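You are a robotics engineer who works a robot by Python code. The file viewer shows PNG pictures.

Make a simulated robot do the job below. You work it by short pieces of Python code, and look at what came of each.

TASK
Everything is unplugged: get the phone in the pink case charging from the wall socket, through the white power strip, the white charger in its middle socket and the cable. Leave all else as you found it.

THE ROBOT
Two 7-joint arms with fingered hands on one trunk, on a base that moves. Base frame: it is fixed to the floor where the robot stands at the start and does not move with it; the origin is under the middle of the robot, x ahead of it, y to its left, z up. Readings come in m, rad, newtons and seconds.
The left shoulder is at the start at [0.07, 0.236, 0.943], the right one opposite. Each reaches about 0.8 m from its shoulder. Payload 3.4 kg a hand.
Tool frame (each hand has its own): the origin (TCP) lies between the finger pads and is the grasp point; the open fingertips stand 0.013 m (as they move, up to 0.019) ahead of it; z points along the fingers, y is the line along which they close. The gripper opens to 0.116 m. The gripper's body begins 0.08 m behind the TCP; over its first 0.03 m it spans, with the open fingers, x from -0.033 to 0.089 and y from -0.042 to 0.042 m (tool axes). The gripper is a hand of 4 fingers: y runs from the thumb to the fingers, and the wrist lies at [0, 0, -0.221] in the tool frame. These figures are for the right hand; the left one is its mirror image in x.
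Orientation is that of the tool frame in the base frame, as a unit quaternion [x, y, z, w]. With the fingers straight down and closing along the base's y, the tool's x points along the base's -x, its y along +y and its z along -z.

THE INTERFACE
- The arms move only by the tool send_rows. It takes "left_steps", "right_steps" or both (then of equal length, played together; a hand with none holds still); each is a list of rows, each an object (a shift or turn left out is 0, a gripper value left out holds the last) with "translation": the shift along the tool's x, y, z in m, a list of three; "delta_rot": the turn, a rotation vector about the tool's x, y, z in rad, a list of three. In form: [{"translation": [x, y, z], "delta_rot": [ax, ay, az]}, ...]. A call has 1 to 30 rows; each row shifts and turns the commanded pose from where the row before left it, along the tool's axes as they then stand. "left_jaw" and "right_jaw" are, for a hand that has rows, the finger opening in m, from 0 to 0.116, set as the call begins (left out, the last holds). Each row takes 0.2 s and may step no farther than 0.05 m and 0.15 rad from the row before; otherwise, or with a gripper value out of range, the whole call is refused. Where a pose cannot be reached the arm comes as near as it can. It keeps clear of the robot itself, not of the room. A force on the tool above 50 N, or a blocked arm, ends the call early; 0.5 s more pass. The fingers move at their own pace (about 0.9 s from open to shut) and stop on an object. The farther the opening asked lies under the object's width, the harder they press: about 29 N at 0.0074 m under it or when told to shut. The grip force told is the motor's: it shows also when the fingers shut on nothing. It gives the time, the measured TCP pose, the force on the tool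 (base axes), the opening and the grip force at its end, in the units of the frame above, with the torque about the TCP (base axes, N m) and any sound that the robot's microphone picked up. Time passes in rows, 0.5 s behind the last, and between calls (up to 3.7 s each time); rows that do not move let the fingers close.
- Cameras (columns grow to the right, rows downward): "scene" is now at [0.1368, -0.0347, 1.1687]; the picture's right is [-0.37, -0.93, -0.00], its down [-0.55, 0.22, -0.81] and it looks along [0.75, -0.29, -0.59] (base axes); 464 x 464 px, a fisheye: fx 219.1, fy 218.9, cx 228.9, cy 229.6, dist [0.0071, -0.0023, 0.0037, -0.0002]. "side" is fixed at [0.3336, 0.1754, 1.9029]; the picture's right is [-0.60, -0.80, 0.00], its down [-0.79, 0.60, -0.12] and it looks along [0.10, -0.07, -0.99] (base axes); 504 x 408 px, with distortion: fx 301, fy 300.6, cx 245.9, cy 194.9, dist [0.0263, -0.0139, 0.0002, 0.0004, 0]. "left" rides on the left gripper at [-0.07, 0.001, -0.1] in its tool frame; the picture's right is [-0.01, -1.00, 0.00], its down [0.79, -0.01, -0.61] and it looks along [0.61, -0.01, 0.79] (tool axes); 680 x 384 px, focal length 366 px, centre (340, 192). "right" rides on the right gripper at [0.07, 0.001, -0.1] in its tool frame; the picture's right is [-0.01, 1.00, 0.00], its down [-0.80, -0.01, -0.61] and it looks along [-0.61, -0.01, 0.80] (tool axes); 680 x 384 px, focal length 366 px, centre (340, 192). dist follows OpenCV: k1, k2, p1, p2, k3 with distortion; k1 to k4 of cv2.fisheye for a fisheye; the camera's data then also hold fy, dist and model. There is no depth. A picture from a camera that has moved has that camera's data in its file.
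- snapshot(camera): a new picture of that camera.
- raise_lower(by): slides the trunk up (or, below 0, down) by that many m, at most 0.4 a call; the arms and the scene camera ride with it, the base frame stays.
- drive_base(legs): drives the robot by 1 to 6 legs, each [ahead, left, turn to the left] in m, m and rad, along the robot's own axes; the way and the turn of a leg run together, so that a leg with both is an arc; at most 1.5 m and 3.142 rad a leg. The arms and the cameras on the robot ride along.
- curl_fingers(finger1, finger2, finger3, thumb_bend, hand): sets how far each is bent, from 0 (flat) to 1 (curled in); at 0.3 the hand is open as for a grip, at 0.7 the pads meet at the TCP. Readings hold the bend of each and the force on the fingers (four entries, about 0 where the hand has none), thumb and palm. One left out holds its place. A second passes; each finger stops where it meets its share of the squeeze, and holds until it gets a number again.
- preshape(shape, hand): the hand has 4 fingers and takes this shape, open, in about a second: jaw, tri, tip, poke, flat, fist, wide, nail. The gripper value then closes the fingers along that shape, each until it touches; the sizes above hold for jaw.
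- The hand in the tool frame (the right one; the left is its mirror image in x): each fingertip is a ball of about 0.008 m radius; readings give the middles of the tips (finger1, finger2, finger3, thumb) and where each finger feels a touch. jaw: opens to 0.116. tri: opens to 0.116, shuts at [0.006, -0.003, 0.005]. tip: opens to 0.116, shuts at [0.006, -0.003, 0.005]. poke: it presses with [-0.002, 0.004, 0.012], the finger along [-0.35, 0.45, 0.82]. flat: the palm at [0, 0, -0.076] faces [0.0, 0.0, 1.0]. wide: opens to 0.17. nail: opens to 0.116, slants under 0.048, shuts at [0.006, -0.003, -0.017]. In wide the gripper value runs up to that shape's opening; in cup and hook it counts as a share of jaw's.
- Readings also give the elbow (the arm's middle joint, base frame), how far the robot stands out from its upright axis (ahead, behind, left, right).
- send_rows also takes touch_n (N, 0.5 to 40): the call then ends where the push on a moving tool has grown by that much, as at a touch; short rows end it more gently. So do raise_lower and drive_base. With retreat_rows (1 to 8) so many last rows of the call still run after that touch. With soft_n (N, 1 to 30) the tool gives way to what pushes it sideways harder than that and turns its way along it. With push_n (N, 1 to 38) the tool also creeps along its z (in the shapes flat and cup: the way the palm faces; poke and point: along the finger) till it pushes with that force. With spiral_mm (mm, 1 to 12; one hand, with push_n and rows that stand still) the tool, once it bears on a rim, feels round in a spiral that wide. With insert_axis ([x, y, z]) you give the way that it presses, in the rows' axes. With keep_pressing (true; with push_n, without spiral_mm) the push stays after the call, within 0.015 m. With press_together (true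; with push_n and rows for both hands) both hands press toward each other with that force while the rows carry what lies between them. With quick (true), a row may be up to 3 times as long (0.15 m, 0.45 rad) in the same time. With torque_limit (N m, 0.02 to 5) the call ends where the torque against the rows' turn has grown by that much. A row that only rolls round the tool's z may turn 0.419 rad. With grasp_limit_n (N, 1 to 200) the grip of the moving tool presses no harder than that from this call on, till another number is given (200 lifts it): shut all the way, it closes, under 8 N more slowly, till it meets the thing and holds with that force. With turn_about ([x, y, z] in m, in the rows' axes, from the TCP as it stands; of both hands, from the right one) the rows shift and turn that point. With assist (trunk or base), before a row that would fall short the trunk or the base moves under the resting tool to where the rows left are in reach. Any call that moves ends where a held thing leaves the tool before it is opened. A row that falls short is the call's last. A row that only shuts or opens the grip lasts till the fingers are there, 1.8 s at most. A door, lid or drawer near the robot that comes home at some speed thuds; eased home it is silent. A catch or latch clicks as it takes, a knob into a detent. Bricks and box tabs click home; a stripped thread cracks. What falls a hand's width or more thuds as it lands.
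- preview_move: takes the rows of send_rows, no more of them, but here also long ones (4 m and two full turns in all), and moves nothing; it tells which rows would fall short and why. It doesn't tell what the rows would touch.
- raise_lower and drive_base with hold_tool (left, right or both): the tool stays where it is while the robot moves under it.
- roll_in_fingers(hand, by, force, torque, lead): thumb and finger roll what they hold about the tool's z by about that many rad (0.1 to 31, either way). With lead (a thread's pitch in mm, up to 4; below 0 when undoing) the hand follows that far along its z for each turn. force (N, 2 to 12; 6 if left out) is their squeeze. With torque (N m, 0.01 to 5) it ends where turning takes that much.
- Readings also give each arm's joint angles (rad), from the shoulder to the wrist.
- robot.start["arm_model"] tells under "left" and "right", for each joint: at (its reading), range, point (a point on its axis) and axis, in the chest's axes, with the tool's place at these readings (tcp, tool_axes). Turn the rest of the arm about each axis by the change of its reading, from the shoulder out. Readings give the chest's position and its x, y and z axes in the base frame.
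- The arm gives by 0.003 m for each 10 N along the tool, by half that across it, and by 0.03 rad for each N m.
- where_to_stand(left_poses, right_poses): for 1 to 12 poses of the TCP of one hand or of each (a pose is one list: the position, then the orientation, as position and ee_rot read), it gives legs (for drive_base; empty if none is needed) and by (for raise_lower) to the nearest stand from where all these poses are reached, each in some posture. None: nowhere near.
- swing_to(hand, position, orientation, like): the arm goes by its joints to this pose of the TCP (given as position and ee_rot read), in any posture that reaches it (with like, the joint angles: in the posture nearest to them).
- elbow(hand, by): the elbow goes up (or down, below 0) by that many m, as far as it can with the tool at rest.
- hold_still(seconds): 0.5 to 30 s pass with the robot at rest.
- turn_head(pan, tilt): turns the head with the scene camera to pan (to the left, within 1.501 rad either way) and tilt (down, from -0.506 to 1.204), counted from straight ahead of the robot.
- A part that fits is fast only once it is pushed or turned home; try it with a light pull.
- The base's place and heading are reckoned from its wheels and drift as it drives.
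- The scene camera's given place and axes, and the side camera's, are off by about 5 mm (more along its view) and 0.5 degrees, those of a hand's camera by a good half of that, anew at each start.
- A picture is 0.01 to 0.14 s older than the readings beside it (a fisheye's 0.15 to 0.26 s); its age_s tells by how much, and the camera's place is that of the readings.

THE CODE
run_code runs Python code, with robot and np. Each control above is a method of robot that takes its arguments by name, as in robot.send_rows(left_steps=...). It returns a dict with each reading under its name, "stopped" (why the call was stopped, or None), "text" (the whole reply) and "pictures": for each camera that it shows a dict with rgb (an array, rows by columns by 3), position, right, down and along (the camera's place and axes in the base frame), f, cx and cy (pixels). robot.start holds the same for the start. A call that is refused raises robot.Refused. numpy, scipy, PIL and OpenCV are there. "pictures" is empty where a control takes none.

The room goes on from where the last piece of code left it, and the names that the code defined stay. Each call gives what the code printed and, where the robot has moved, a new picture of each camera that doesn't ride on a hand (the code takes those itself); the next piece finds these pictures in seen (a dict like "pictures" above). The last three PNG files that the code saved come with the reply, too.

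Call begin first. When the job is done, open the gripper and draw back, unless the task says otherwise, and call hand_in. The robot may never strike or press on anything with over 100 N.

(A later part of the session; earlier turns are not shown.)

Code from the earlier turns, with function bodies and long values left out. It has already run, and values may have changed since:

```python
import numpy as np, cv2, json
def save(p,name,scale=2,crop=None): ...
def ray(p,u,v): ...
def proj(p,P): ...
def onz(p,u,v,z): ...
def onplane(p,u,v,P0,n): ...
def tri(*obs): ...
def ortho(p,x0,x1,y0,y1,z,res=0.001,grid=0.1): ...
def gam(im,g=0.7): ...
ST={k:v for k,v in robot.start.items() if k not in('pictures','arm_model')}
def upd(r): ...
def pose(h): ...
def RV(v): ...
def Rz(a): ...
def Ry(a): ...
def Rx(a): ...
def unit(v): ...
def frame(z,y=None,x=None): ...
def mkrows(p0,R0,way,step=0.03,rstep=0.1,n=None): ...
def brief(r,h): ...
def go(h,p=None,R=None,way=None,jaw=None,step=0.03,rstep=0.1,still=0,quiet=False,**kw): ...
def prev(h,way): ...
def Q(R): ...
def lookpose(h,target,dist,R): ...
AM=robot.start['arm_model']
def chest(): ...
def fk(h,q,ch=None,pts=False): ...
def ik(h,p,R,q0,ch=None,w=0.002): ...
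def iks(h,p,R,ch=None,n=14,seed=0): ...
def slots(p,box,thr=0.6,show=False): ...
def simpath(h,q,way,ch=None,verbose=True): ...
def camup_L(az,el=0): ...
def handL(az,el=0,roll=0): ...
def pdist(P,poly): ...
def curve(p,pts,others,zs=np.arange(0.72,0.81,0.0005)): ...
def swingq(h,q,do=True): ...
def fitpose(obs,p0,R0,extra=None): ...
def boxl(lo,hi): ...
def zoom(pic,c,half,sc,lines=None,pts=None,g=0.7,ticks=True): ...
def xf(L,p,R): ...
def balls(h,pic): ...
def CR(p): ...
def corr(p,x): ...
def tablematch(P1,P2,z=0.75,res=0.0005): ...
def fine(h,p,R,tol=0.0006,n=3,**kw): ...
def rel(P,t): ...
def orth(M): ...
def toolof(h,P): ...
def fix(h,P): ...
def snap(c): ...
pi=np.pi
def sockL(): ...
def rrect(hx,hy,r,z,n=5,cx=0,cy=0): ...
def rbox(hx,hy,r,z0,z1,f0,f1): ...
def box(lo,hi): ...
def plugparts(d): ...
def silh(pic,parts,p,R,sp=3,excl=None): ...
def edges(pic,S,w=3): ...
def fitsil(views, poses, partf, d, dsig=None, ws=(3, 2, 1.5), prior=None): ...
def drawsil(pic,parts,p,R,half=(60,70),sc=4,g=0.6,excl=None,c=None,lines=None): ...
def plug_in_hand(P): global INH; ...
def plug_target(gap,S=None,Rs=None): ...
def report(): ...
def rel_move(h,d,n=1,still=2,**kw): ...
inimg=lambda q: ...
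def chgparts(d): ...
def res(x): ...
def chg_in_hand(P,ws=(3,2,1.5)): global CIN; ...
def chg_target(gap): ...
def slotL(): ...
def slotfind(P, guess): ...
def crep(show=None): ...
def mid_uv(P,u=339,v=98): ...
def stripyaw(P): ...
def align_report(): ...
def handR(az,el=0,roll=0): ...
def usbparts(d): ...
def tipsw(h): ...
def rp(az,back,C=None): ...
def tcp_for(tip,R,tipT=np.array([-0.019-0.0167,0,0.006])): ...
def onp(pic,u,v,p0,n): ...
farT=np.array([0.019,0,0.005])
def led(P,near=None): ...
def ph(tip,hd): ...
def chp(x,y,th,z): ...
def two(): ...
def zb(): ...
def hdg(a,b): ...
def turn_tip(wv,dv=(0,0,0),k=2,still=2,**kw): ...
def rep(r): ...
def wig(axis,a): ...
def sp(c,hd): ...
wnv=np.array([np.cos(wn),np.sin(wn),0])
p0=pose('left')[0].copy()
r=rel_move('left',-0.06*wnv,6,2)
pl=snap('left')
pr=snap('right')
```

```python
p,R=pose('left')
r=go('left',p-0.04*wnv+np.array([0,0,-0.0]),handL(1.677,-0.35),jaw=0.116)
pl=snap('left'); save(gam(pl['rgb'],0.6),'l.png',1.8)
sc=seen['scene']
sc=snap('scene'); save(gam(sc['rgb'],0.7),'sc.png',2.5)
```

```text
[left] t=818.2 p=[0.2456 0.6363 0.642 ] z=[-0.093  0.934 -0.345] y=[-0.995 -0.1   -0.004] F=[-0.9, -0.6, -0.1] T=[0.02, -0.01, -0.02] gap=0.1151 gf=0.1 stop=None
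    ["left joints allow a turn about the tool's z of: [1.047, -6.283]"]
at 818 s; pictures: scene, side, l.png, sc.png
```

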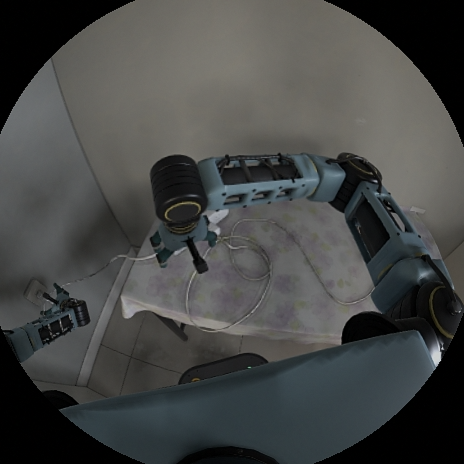

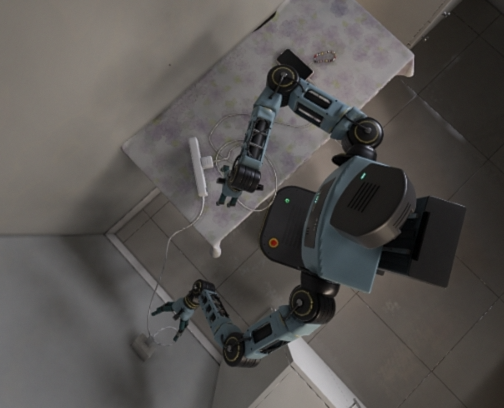

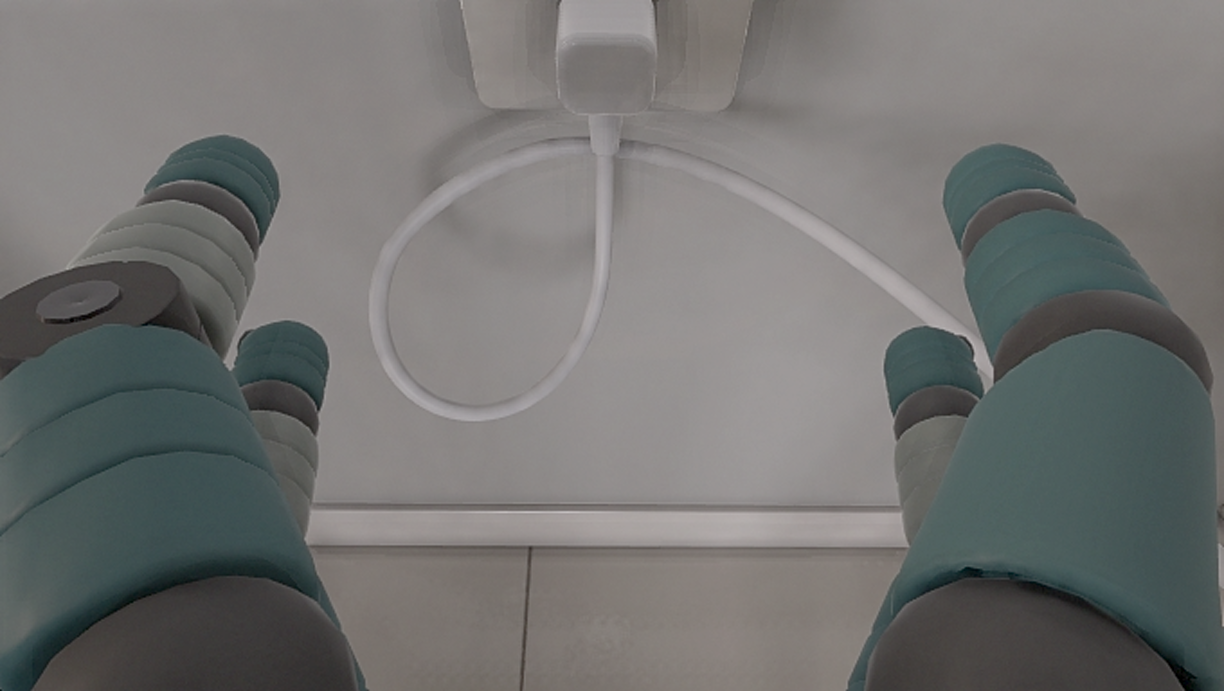

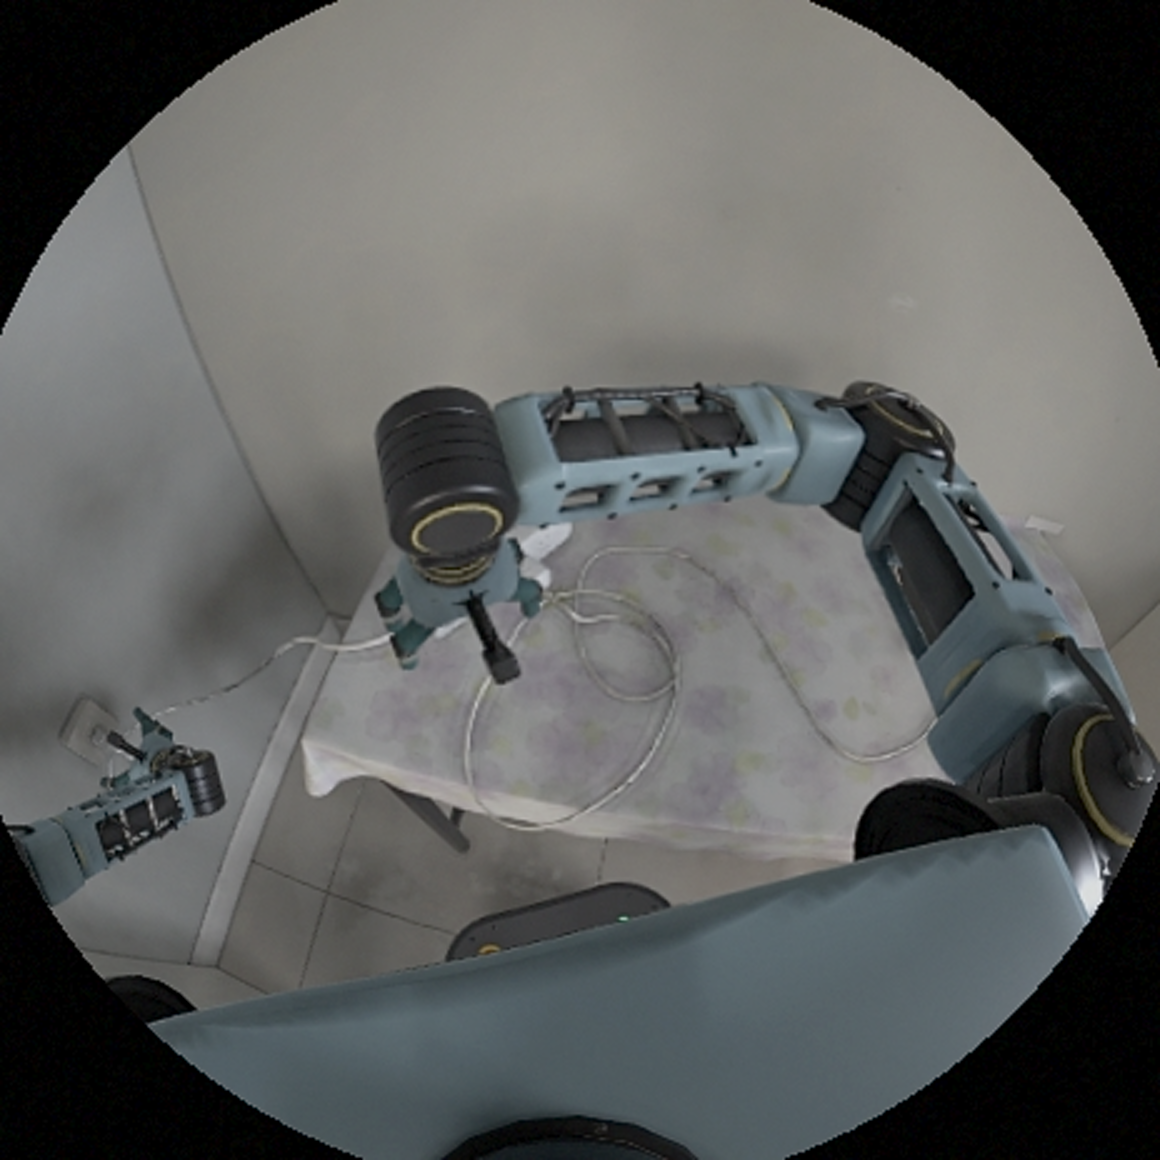

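```python
p,R=pose('left')
r=go('left',p+np.array([0,0.01,0.075]),handL(1.677,-0.3))
pl=snap('left'); save(gam(pl['rgb'],0.6),'l.png',1.8)
ims=[]
for pan,tilt in [(1.2,0.2),(-1.4,0.3),(0.3,0.1),(1.5,0.7)]:
    r=upd(robot.turn_head(pan=pan,tilt=tilt)); robot.hold_still(seconds=0.5); ims.append(gam(snap('scene')['rgb'],0.7))
save(np.hstack(ims[:2]),'a.png',2); save(np.hstack(ims[2:]),'b.png',2)
```

```text
[left] t=819.4 p=[0.2463 0.6467 0.7182] z=[-0.102  0.949 -0.299] y=[-0.994 -0.107 -0.002] F=[0.1, 0.4, 0.6] T=[0.01, -0.01, 0.0] gap=0.116 gf=0.0 stop=None
    ["left joints allow a turn about the tool's z of: [0.698, -6.283]"]
at 830 s; pictures: scene, side, l.png, a.png, b.png
```

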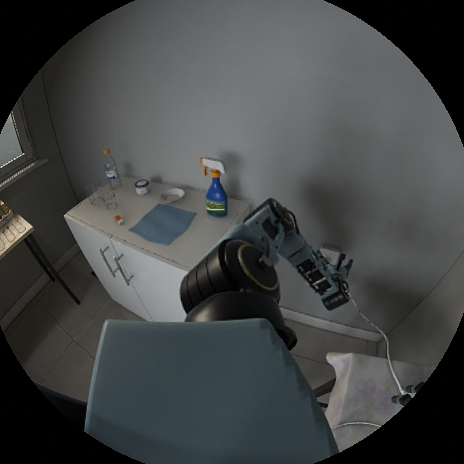

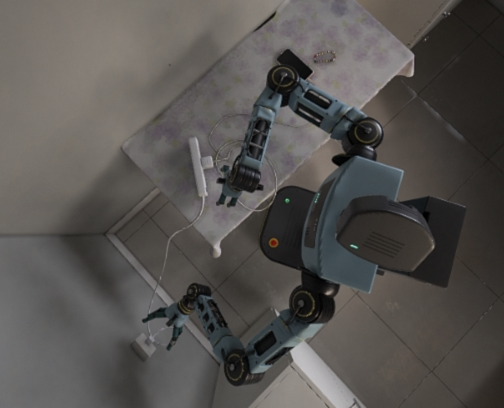

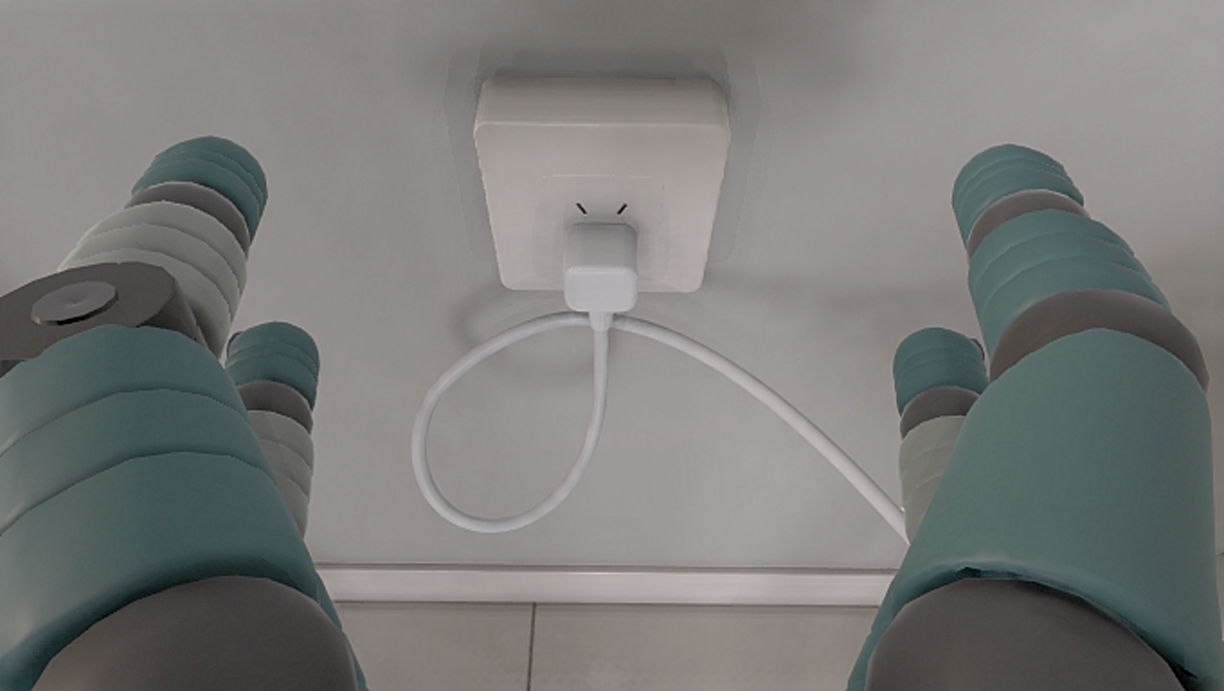

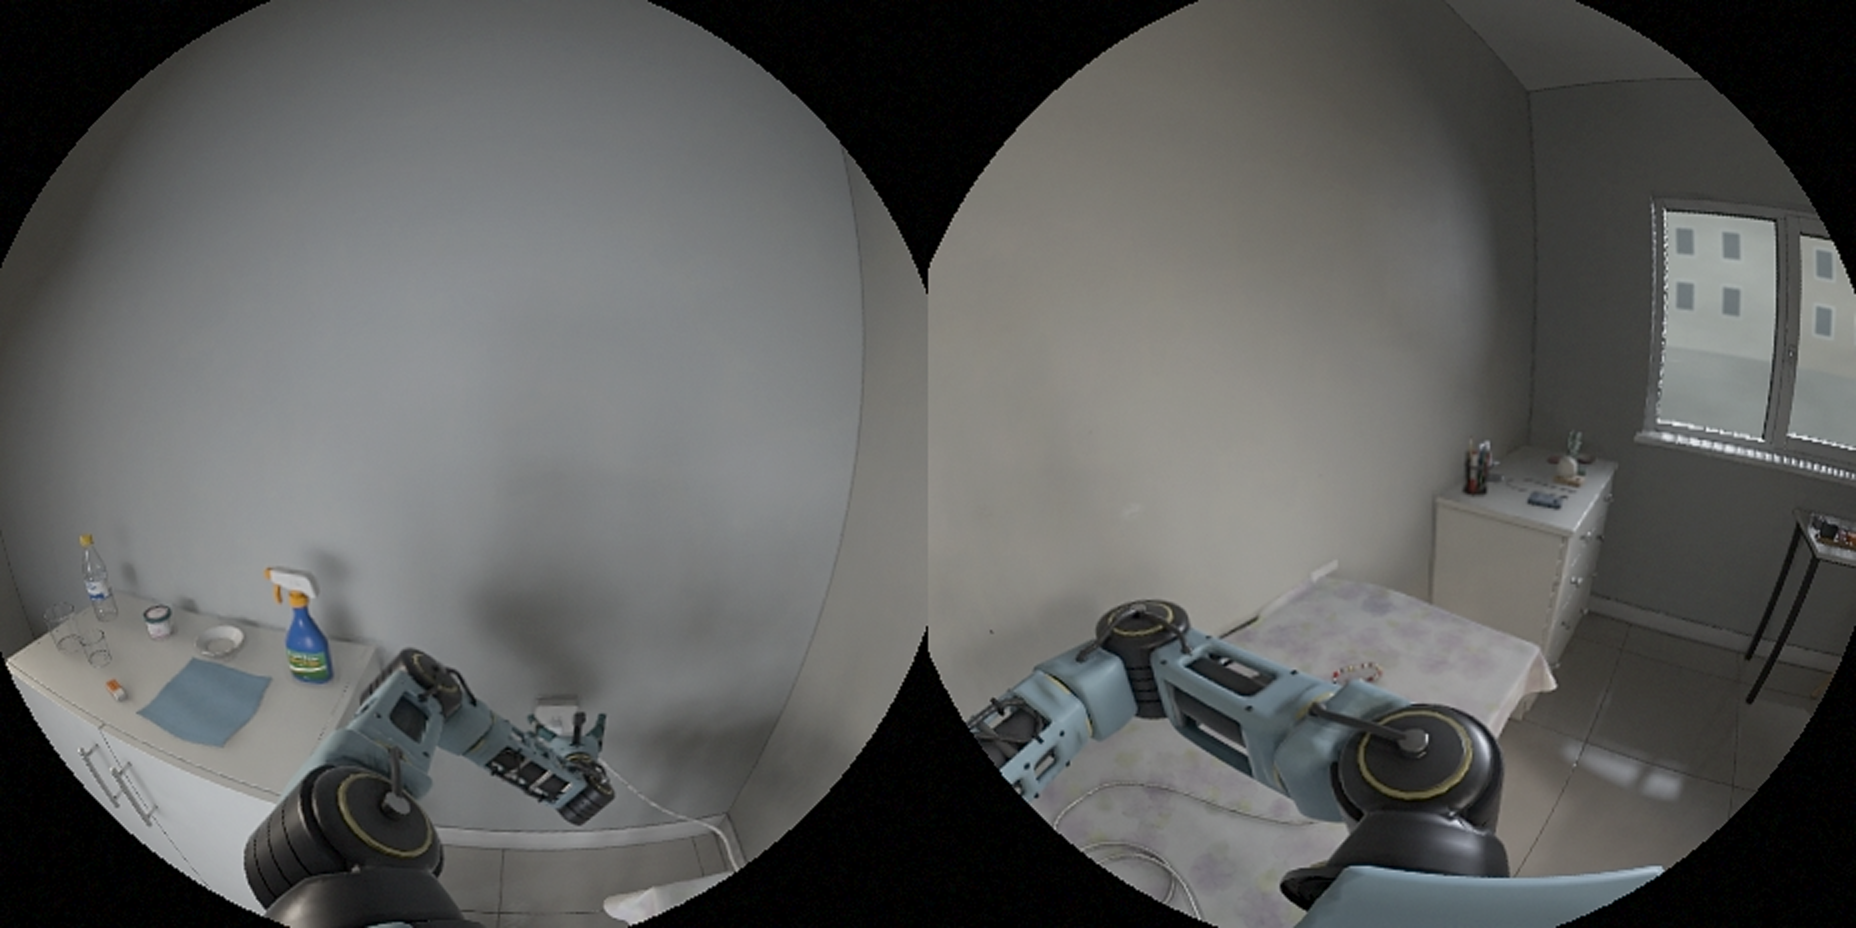

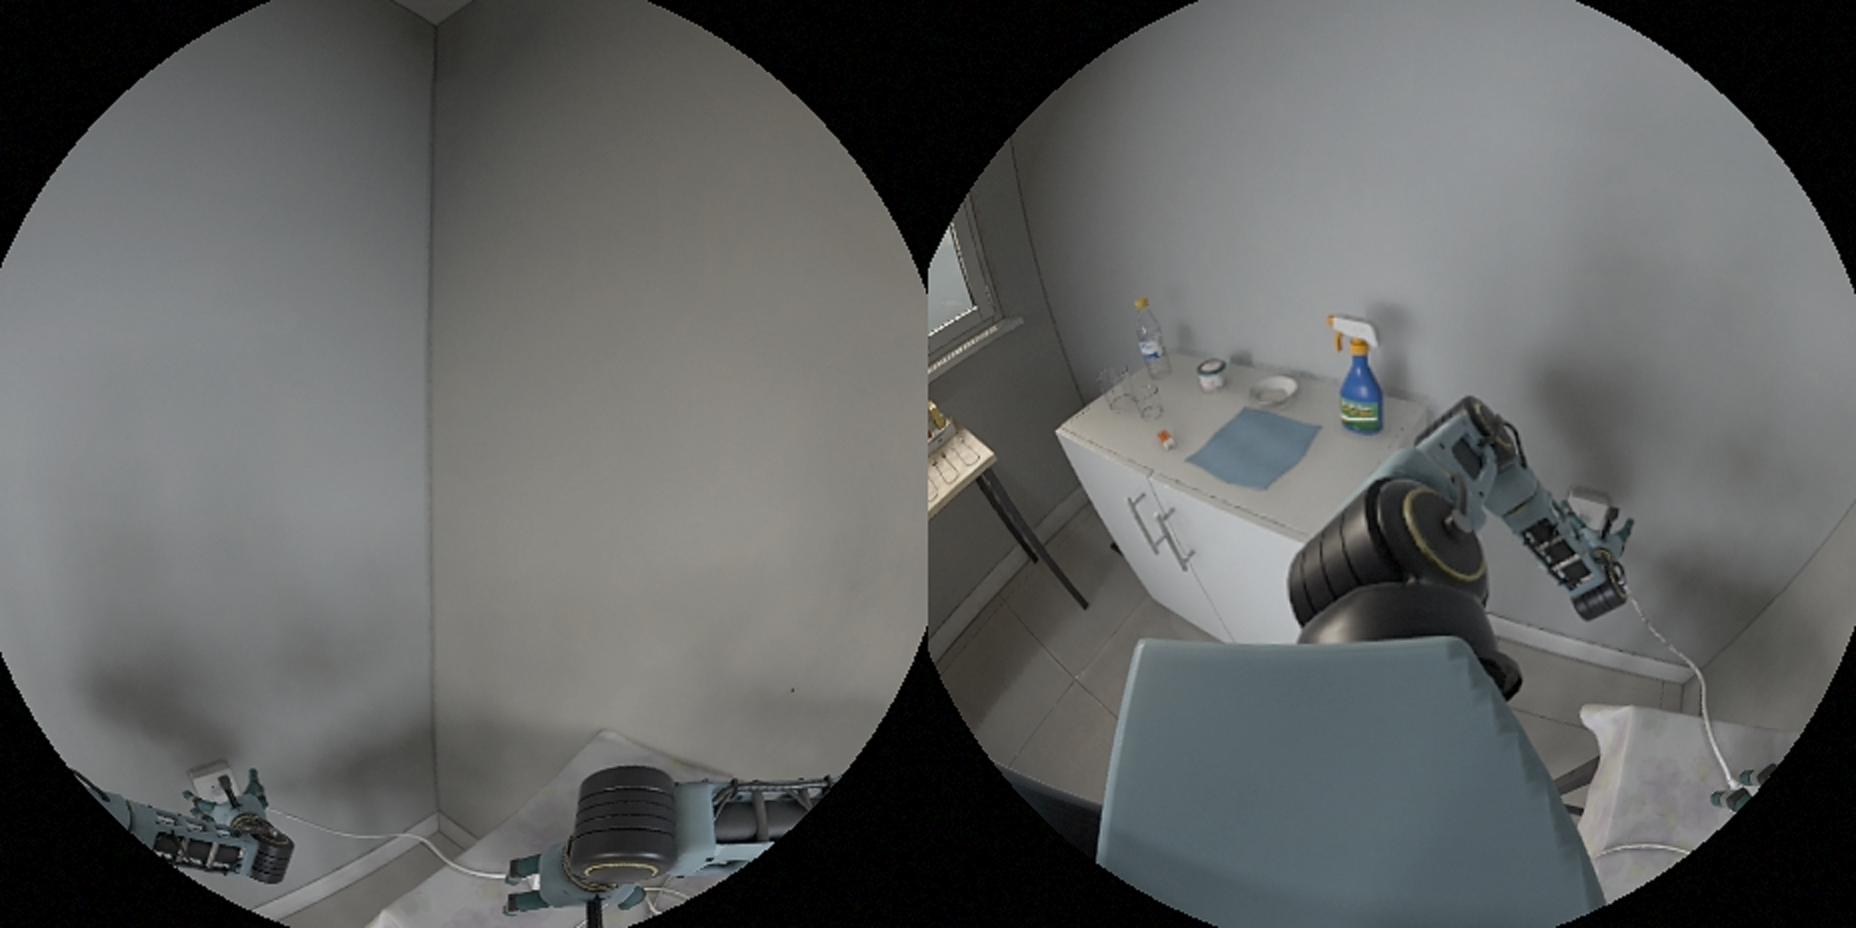

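```python
r=upd(robot.turn_head(pan=-0.1,tilt=0.8))
print(AM['left']['range'])
q=ST['left_joint angles']; print(q, ST['left_elbow'])
way=[(np.array([0.30,0.62,0.85]),handL(1.45,-0.4)),(np.array([0.42,0.52,0.95]),handL(0.95,-0.6)),(np.array([0.50,0.38,0.97]),handL(0.45,-0.8))]
simpath('left',q,way); prev('left',way)
pr=snap('right'); save(zoom(pr,(240,120),(160,100),4),'r.png',1)
ps=snap('side'); save(zoom(ps,(220,170),(70,55),8),'s.png',1)
```

```text
[[-1.15192, 2.96706], [-0.40143, 2.56563], [-2.56563, 2.56563], [0.03491, 2.51327], [-2.86234, 2.86234], [-2.00713, 2.00713], [-3.00197, 3.00197]]
[0.869, 1.134, -1.634, 1.559, -0.068, -1.438, -2.456] [0.0403, 0.401, 0.9833]
[ 1.03  1.4  -1.45  2.    0.1  -1.38 -2.86] margin 0.14 err 0.0 elbow [-0.01  0.4   1.04]
[ 2.4   1.12 -2.55  2.18  0.64 -1.14 -2.98] margin 0.02 err 0.0164 elbow [0.04 0.41 1.16]
[ 2.54  0.72 -2.55  2.24  0.92 -0.82 -2.98] margin 0.02 err 0.0385 elbow [0.11 0.37 1.24]
8 left hand would fall short: row 5, 6, 7, 8 (row 5: joint 3, 7 at its end (1 is at the shoulder); short by 0.047 m and 0.14 rad; another posture of the arm reaches the last pose; with assist the robot looks for a place from which the rows are in reach)
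left fingertips at the last pose, as now bent (base frame): [[0.487, 0.446, 0.977], [0.462, 0.434, 0.95], [0.52, 0.315, 0.95], [0.545, 0.327, 0.976]]
at 832 s; pictures: scene, side, r.png, s.png
```

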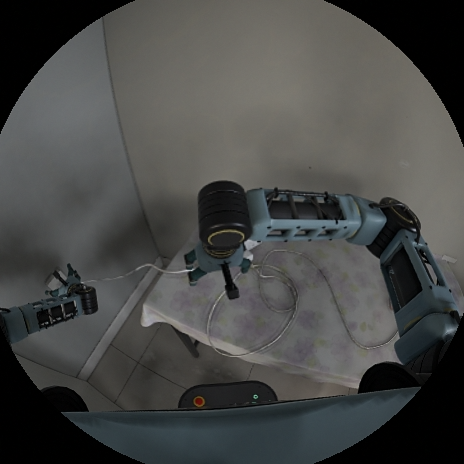

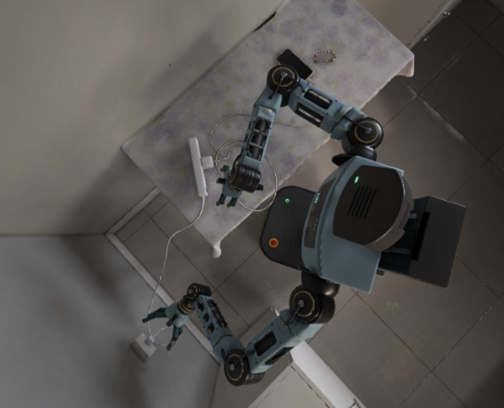

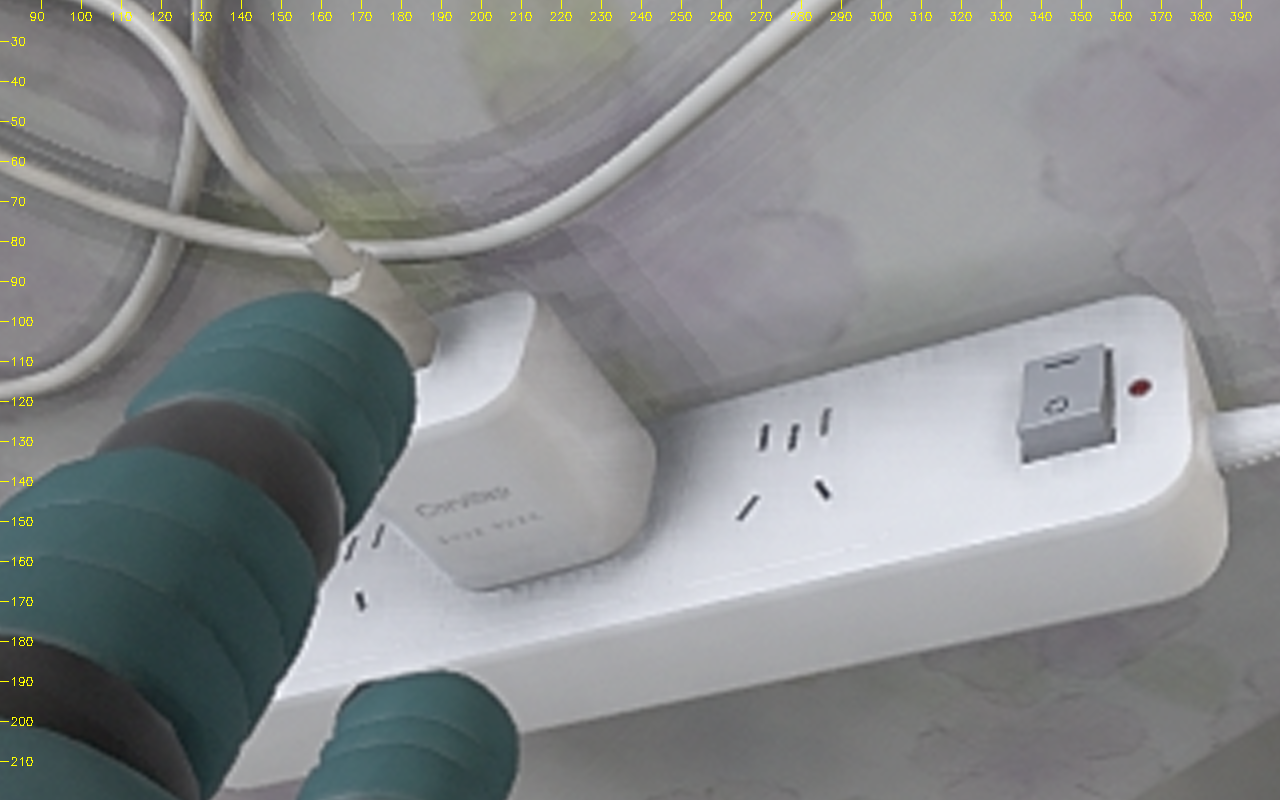

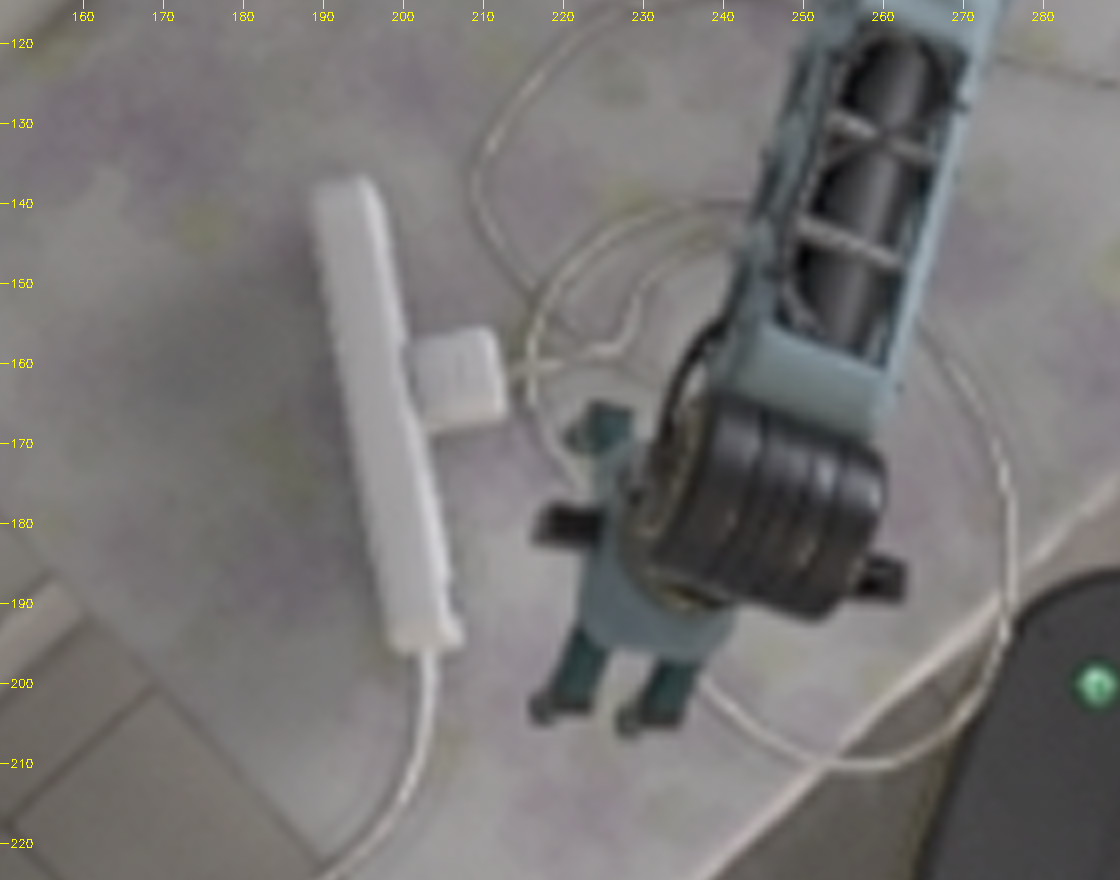

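```python
def chAt(x,y,th,z): return (np.array([x+0.006*np.cos(th),y+0.006*np.sin(th),z]),Rz(th))
print(farT)
ch=chAt(0.176,-0.081,0.115,1.08)
Rs=handL(-0.45-pi/2,-1.40); Re=handL(0.1-pi/2,-0.85)
ps_=np.array([0.645,0.135,0.779])-Rs@farT; pe_=np.array([0.66,0.20,0.805])-Re@farT
print('start');o1=iks('left',ps_,Rs,ch,n=24)
print('end');o2=iks('left',pe_,Re,ch,n=24)
```

```text
[0.019 0.    0.005]
start
0.34 [ 1.04  0.66 -1.1   1.63  1.33 -1.66  0.3 ] elbow [0.41 0.33 0.97]
0.23 [ 0.91  0.59 -0.91  1.63  1.2  -1.77  0.26] elbow [0.41 0.32 0.95]
0.18 [ 1.3   0.72 -1.45  1.63 -1.61  1.47 -2.82] elbow [0.42 0.35 1.02]
0.18 [ 1.18  0.71 -1.29  1.63 -1.7   1.55 -2.83] elbow [0.42 0.34 1.  ]
0.14 [ 0.8   0.51 -0.76  1.63  1.08 -1.87  0.21] elbow [0.4  0.3  0.92]
0.08 [ 0.75  0.46 -0.68  1.63  1.   -1.92  0.18] elbow [0.4  0.29 0.91]
0.07 [ 0.8   0.51 -0.74  1.63 -2.07  1.88 -2.93] elbow [0.4  0.3  0.92]
0.02 [ 0.7   0.4  -0.58  1.63  0.91 -1.99  0.13] elbow [0.4  0.27 0.9 ]
0.02 [ 0.7   0.4  -0.58  1.63  0.91 -1.99  0.13] elbow [0.4  0.27 0.9 ]
end
0.46 [ 0.69  0.8  -0.54  1.47  1.65 -1.55  0.35] elbow [0.35 0.37 0.94]
0.2 [ 0.59  0.62 -0.28  1.47 -1.71  1.72 -2.8 ] elbow [0.35 0.33 0.91]
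0.2 [ 0.58  0.59 -0.24  1.47 -1.74  1.75 -2.8 ] elbow [0.35 0.33 0.9 ]
0.18 [ 0.88  0.95 -0.88  1.47 -1.28  1.38 -2.83] elbow [0.35 0.39 0.98]
0.16 [ 0.95  0.97 -0.99  1.47 -1.22  1.34 -2.84] elbow [0.35 0.39 0.99]
0.16 [ 0.55  0.48 -0.11  1.47  1.27 -1.85  0.31] elbow [0.36 0.3  0.89]
0.13 [ 1.09  1.02 -1.2   1.47 -1.12  1.26 -2.87] elbow [0.35 0.4  1.01]
0.12 [ 1.93 -0.28  2.4   1.47 -1.66 -1.54 -1.03] elbow [0.49 0.14 1.15]
0.12 [ 0.55  0.44 -0.07  1.47  1.23 -1.89  0.3 ] elbow [0.36 0.3  0.88]
0.05 [ 0.55  0.36  0.01  1.47  1.12 -1.96  0.27] elbow [0.37 0.28 0.88]
0.02 [ 2.01  0.83 -2.54  1.47 -0.27  0.93  2.97] elbow [0.39 0.37 1.14]
0.02 [-1.13  2.31  0.59  1.47 -0.27  0.93  2.97] elbow [0.39 0.37 1.14]
0.02 [ 2.01 -0.18  2.55  1.47 -1.8  -1.43 -1.01] elbow [0.48 0.16 1.17]
0.02 [ 0.55  0.32  0.05  1.47  1.07 -1.99  0.25] elbow [0.37 0.27 0.87]
0.02 [ 2.01  0.83 -2.55  1.47 -0.27  0.93  2.97] elbow [0.39 0.37 1.14]
0.02 [ 1.81 -0.38  2.2   1.47 -1.49 -1.68 -1.03] elbow [0.49 0.11 1.13]
at 832 s; pictures: none, as the robot has not moved
```

```python
way=[(np.array([0.27,0.62,0.80]),handL(1.6,-0.35)),(np.array([0.27,0.64,0.95]),handL(1.6,-0.25))]
simpath('left',ST['left_joint angles'],way); prev('left',way)
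```

```text
[ 0.96  1.31 -1.53  1.89  0.01 -1.51 -2.67] margin 0.33 err 0.0 elbow [0.01 0.41 1.02]
[ 1.1   1.47 -1.32  2.06  0.11 -1.57 -2.97] margin 0.03 err 0.0 elbow [-0.02  0.4   1.06]
4 every row is in reach
left fingertips at the last pose, as now bent (base frame): [[0.203, 0.645, 0.966], [0.203, 0.636, 0.929], [0.335, 0.64, 0.929], [0.335, 0.65, 0.965]]
at 832 s; pictures: scene, side
```

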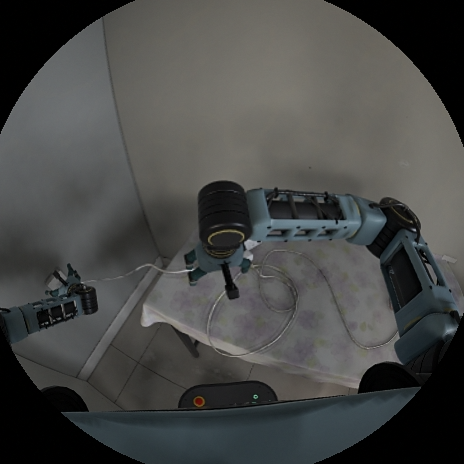

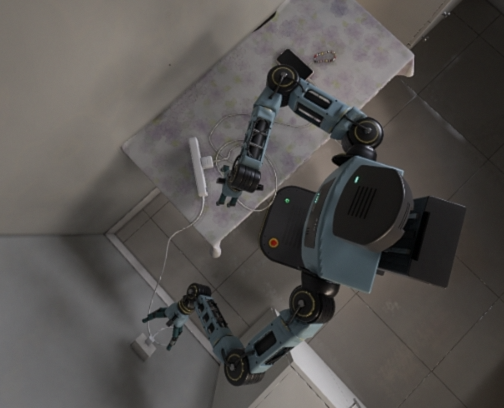

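```python
way=[(np.array([0.27,0.62,0.80]),handL(1.6,-0.35)),(np.array([0.29,0.62,0.95]),handL(1.5,-0.3,-0.9))]
simpath('left',ST['left_joint angles'],way)
r=go('left',way=way); print(ST['left_joint angles'],ST['left_elbow'])
p,R=pose('right'); r=go('right',p+np.array([0.0,-0.02,0.06]),R)
def drive_to(x,y,th):
    bx,by,bt=ST['robot x, y, heading']; d=Rz(-bt)[:2,:2]@np.array([x-bx,y-by])
    return [float(d[0]),float(d[1]),float(th-bt)]
print(drive_to(0.176,-0.081,0.115))
```

```text
[ 0.96  1.31 -1.53  1.89  0.01 -1.51 -2.67] margin 0.33 err 0.0 elbow [0.01 0.41 1.02]
[ 1.02  1.48 -1.21  2.13  0.15 -1.52 -2.12] margin 0.33 err 0.0 elbow [-0.03  0.4   1.06]
[left] t=835.2 p=[0.2892 0.6187 0.9487] z=[ 0.063  0.952 -0.298] y=[-0.64  -0.191 -0.745] F=[0.9, -0.1, -0.1] T=[-0.03, 0.01, 0.0] gap=0.116 gf=0.0 stop=None
    ["left joints allow a turn about the tool's z of: [0.873, -5.061]"]
[1.094, 1.491, -1.29, 2.14, 0.159, -1.527, -2.108] [-0.0291, 0.3967, 1.0626]
[right] t=836.3 p=[0.4994 0.1097 0.9494] z=[ 0.211  0.209 -0.955] y=[-0.707  0.707 -0.001] F=[-0.1, -0.1, -0.2] T=[-0.02, 0.0, -0.02] gap=0.1004 gf=0.0 stop=None
    ["right joints allow a turn about the tool's z of: [3.142, -2.793]"]
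[0.024107578734568022, -0.00582791965941562, -0.472]
at 836 s; pictures: scene, side
```

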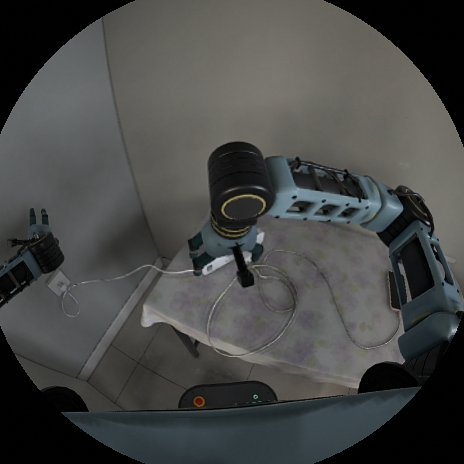

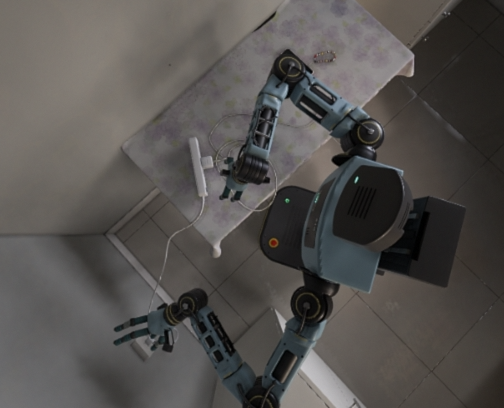

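```python
r=upd(robot.drive_base(legs=[drive_to(0.176,-0.081,0.115)])); print(r['stopped'],ST['robot x, y, heading'],ST['chest position'])
brief(r,'left');brief(r,'right')
r=upd(robot.turn_head(pan=0.2,tilt=0.8))
qT,e=ik('left',ps_+np.array([0,0.05,0.15]),Rs,np.array([1.04,0.66,-1.1,1.63,1.33,-1.66,0.3])); print(qT,e)
swingq('left',qT,do=False)
```

```text
None [0.1792, -0.0883, 0.117] [0.183, -0.0859, 1.0769]
[left] t=838.3 p=[0.6184 0.4852 0.9476] z=[ 0.484  0.823 -0.298] y=[-0.658  0.118 -0.744] F=[0.0, 0.8, -0.5] T=[-0.01, 0.01, 0.01] gap=0.116 gf=0.2 stop=None
[right] t=838.3 p=[ 0.5767 -0.0632  0.9494] z=[ 0.286  0.092 -0.954] y=[-0.313  0.95  -0.002] F=[0.4, 0.2, 0.0] T=[-0.01, 0.01, 0.02] gap=0.1004 gf=0.2 stop=None
[ 1.294   0.7309 -0.9466  1.6125  1.5438 -1.9685  0.2727] 8.547414094845703e-06
[0.6167 0.4862 0.9494] [ 0.49  0.82 -0.3 ] [ 0.58 -0.56 -0.6 ] [0.2362 0.4323 1.0608] [0.5088 0.3041 1.0148]
[0.6329 0.462  0.9257] [ 0.42  0.77 -0.49] [ 0.81 -0.56 -0.18] [0.2684 0.4278 1.0501] [0.5408 0.292  1.0338]
[0.6467 0.422  0.9064] [ 0.35  0.65 -0.67] [ 0.93 -0.32  0.17] [0.3005 0.4193 1.0417] [0.57   0.2774 1.0556]
[0.6561 0.3681 0.8953] [ 0.27  0.48 -0.83] [0.94 0.06 0.34] [0.3319 0.4068 1.0358] [0.5959 0.2608 1.0794]
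[0.6588 0.3041 0.8956] [ 0.18  0.28 -0.94] [0.84 0.45 0.3 ] [0.3619 0.3905 1.0322] [0.6184 0.2427 1.1046]
[0.6528 0.2356 0.9095] [ 0.07  0.06 -1.  ] [0.66 0.74 0.09] [0.3899 0.3709 1.0311] [0.6376 0.2233 1.1301]
[0.6372 0.1689 0.9372] [-0.07 -0.15 -0.99] [ 0.43  0.89 -0.17] [0.4156 0.348  1.0322] [0.6536 0.2029 1.1554]
at 840 s; pictures: scene, side
```

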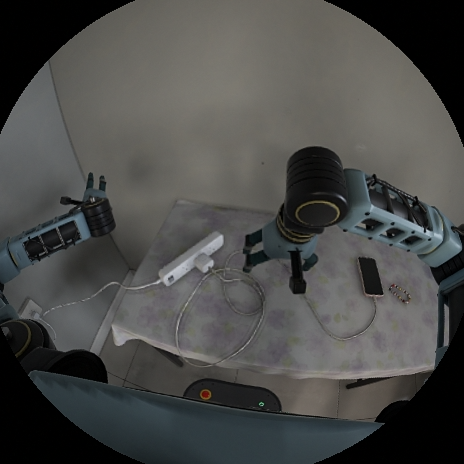

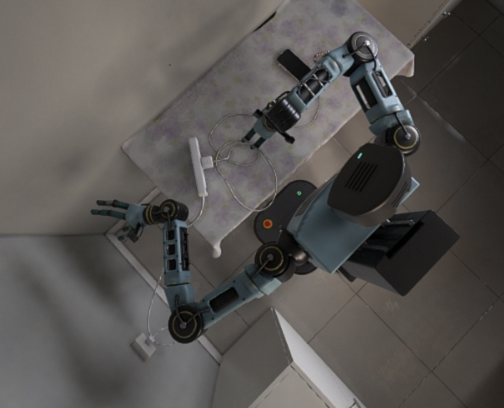

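```python
p,R=pose('right'); Rr=Rz(0.9)@R
way=[(np.array([0.57,-0.09,0.91]),Rr)]
simpath('right',ST['right_joint angles'],way)
r=go('right',way=way)
qT,e=ik('left',ps_+np.array([0,0.05,0.13]),Rs,np.array([1.3,0.66,-1.3,1.63,1.4,-1.66,0.3])); print(qT,e)
swingq('left',qT)
pl=snap('left'); pr=snap('right'); save(gam(pl['rgb'],0.8),'l.png',1.8); save(gam(pr['rgb'],0.8),'r.png',1.8)
```

```text
[ 1.37  0.73 -1.23  2.2   1.47 -1.54 -1.24] margin 0.31 err 0.0 elbow [ 0.52 -0.45  1.04]
[right] t=841.8 p=[ 0.5691 -0.0895  0.9101] z=[ 0.106  0.282 -0.953] y=[-0.94   0.342 -0.004] F=[0.5, 0.5, 0.5] T=[0.01, -0.04, 0.02] gap=0.1004 gf=0.0 stop=None
    ["right joints allow a turn about the tool's z of: [4.189, -1.745]"]
[ 1.3961  0.8026 -1.1584  1.6289  1.6324 -1.8229  0.2601] 5.9411206543773e-06
[left] t=845.0 p=[0.6374 0.1702 0.9183] z=[-0.075 -0.151 -0.986] y=[ 0.901 -0.435 -0.002] F=[0.2, 0.3, -0.8] T=[-0.02, 0.01, -0.02] gap=0.116 gf=0.1 stop=None
[1.4, 0.812, -1.157, 1.637, 1.637, -1.826, 0.264] [0.403, 0.3585, 1.0498]
at 845 s; pictures: scene, side, l.png, r.png
```

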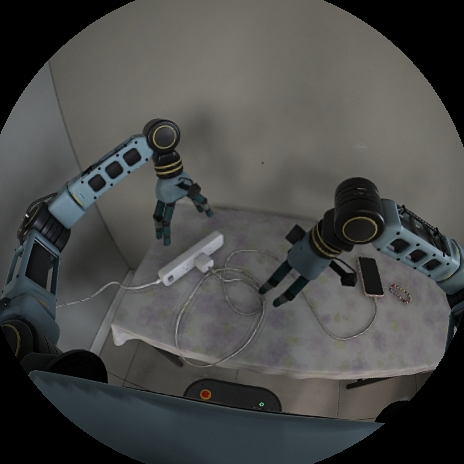

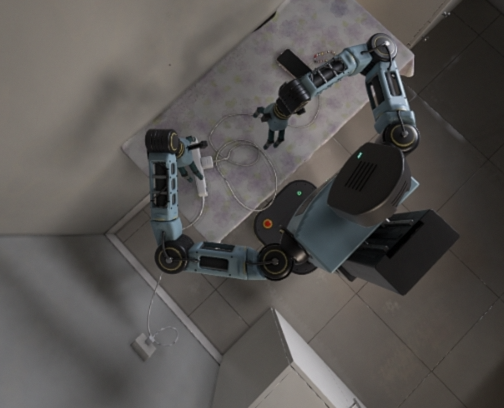

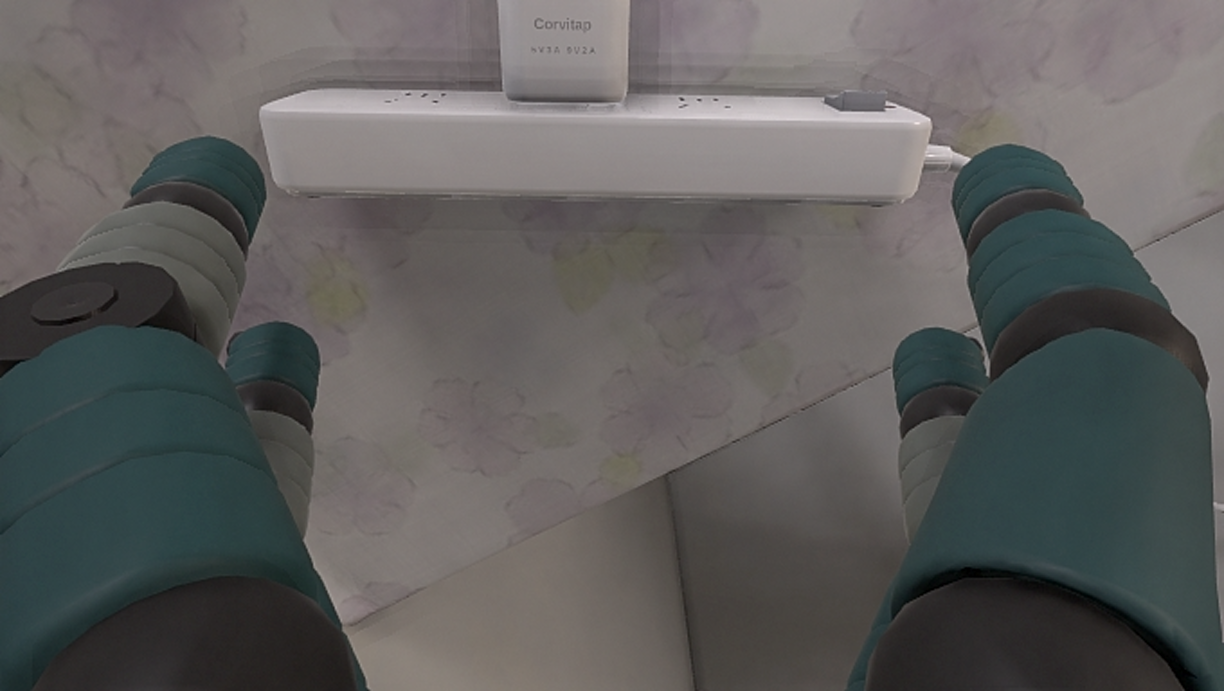

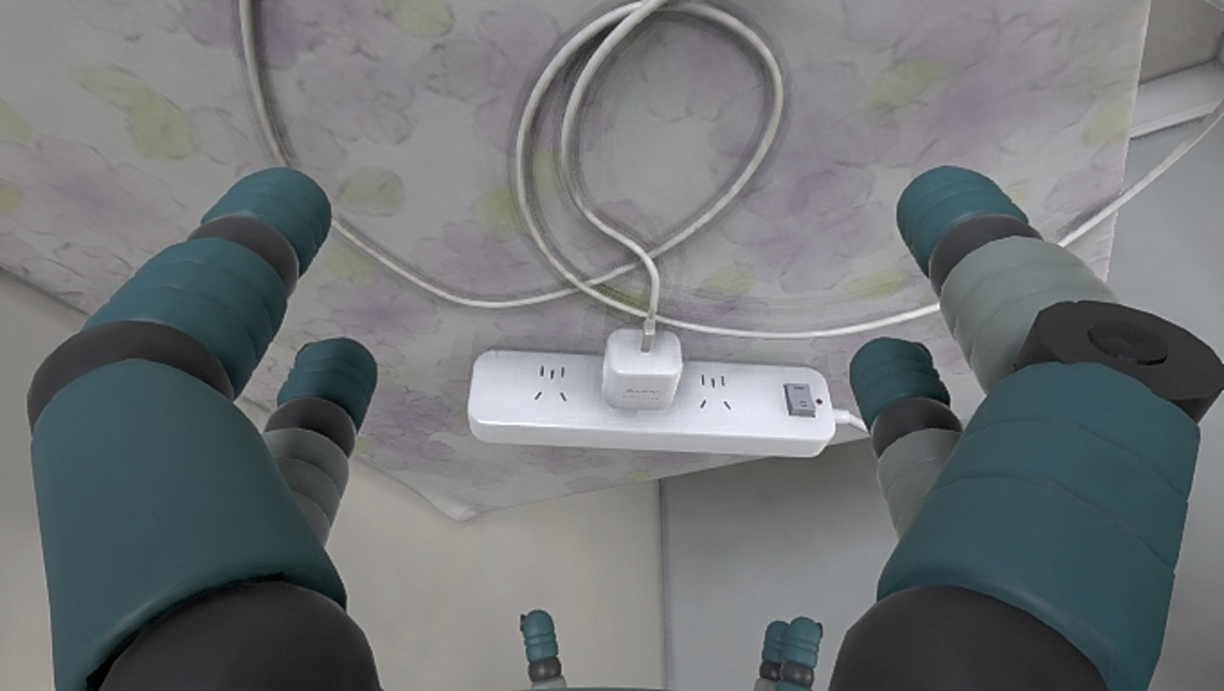

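```python
pl0=pl
r=go('left',ps_+np.array([0,0,0.06])-0.02*Rs[:,0]*0,Rs,jaw=0.085)
pl=snap('left'); pr=snap('right')
save(zoom(pl,(330,130),(130,110),4),'l.png',1); save(zoom(pr,(357,200),(50,40),10),'r.png',1); save(gam(pl['rgb'],0.8),'l2.png',1.5)
```

```text
[left] t=846.1 p=[0.6362 0.1203 0.8488] z=[-0.077 -0.152 -0.985] y=[ 0.901 -0.435 -0.003] F=[0.2, -0.1, 0.0] T=[-0.03, 0.01, 0.01] gap=0.0571 gf=0.0 stop=None
    ["left joints allow a turn about the tool's z of: [3.316, -2.618]"]
at 846 s; pictures: scene, side, l.png, r.png, l2.png
```

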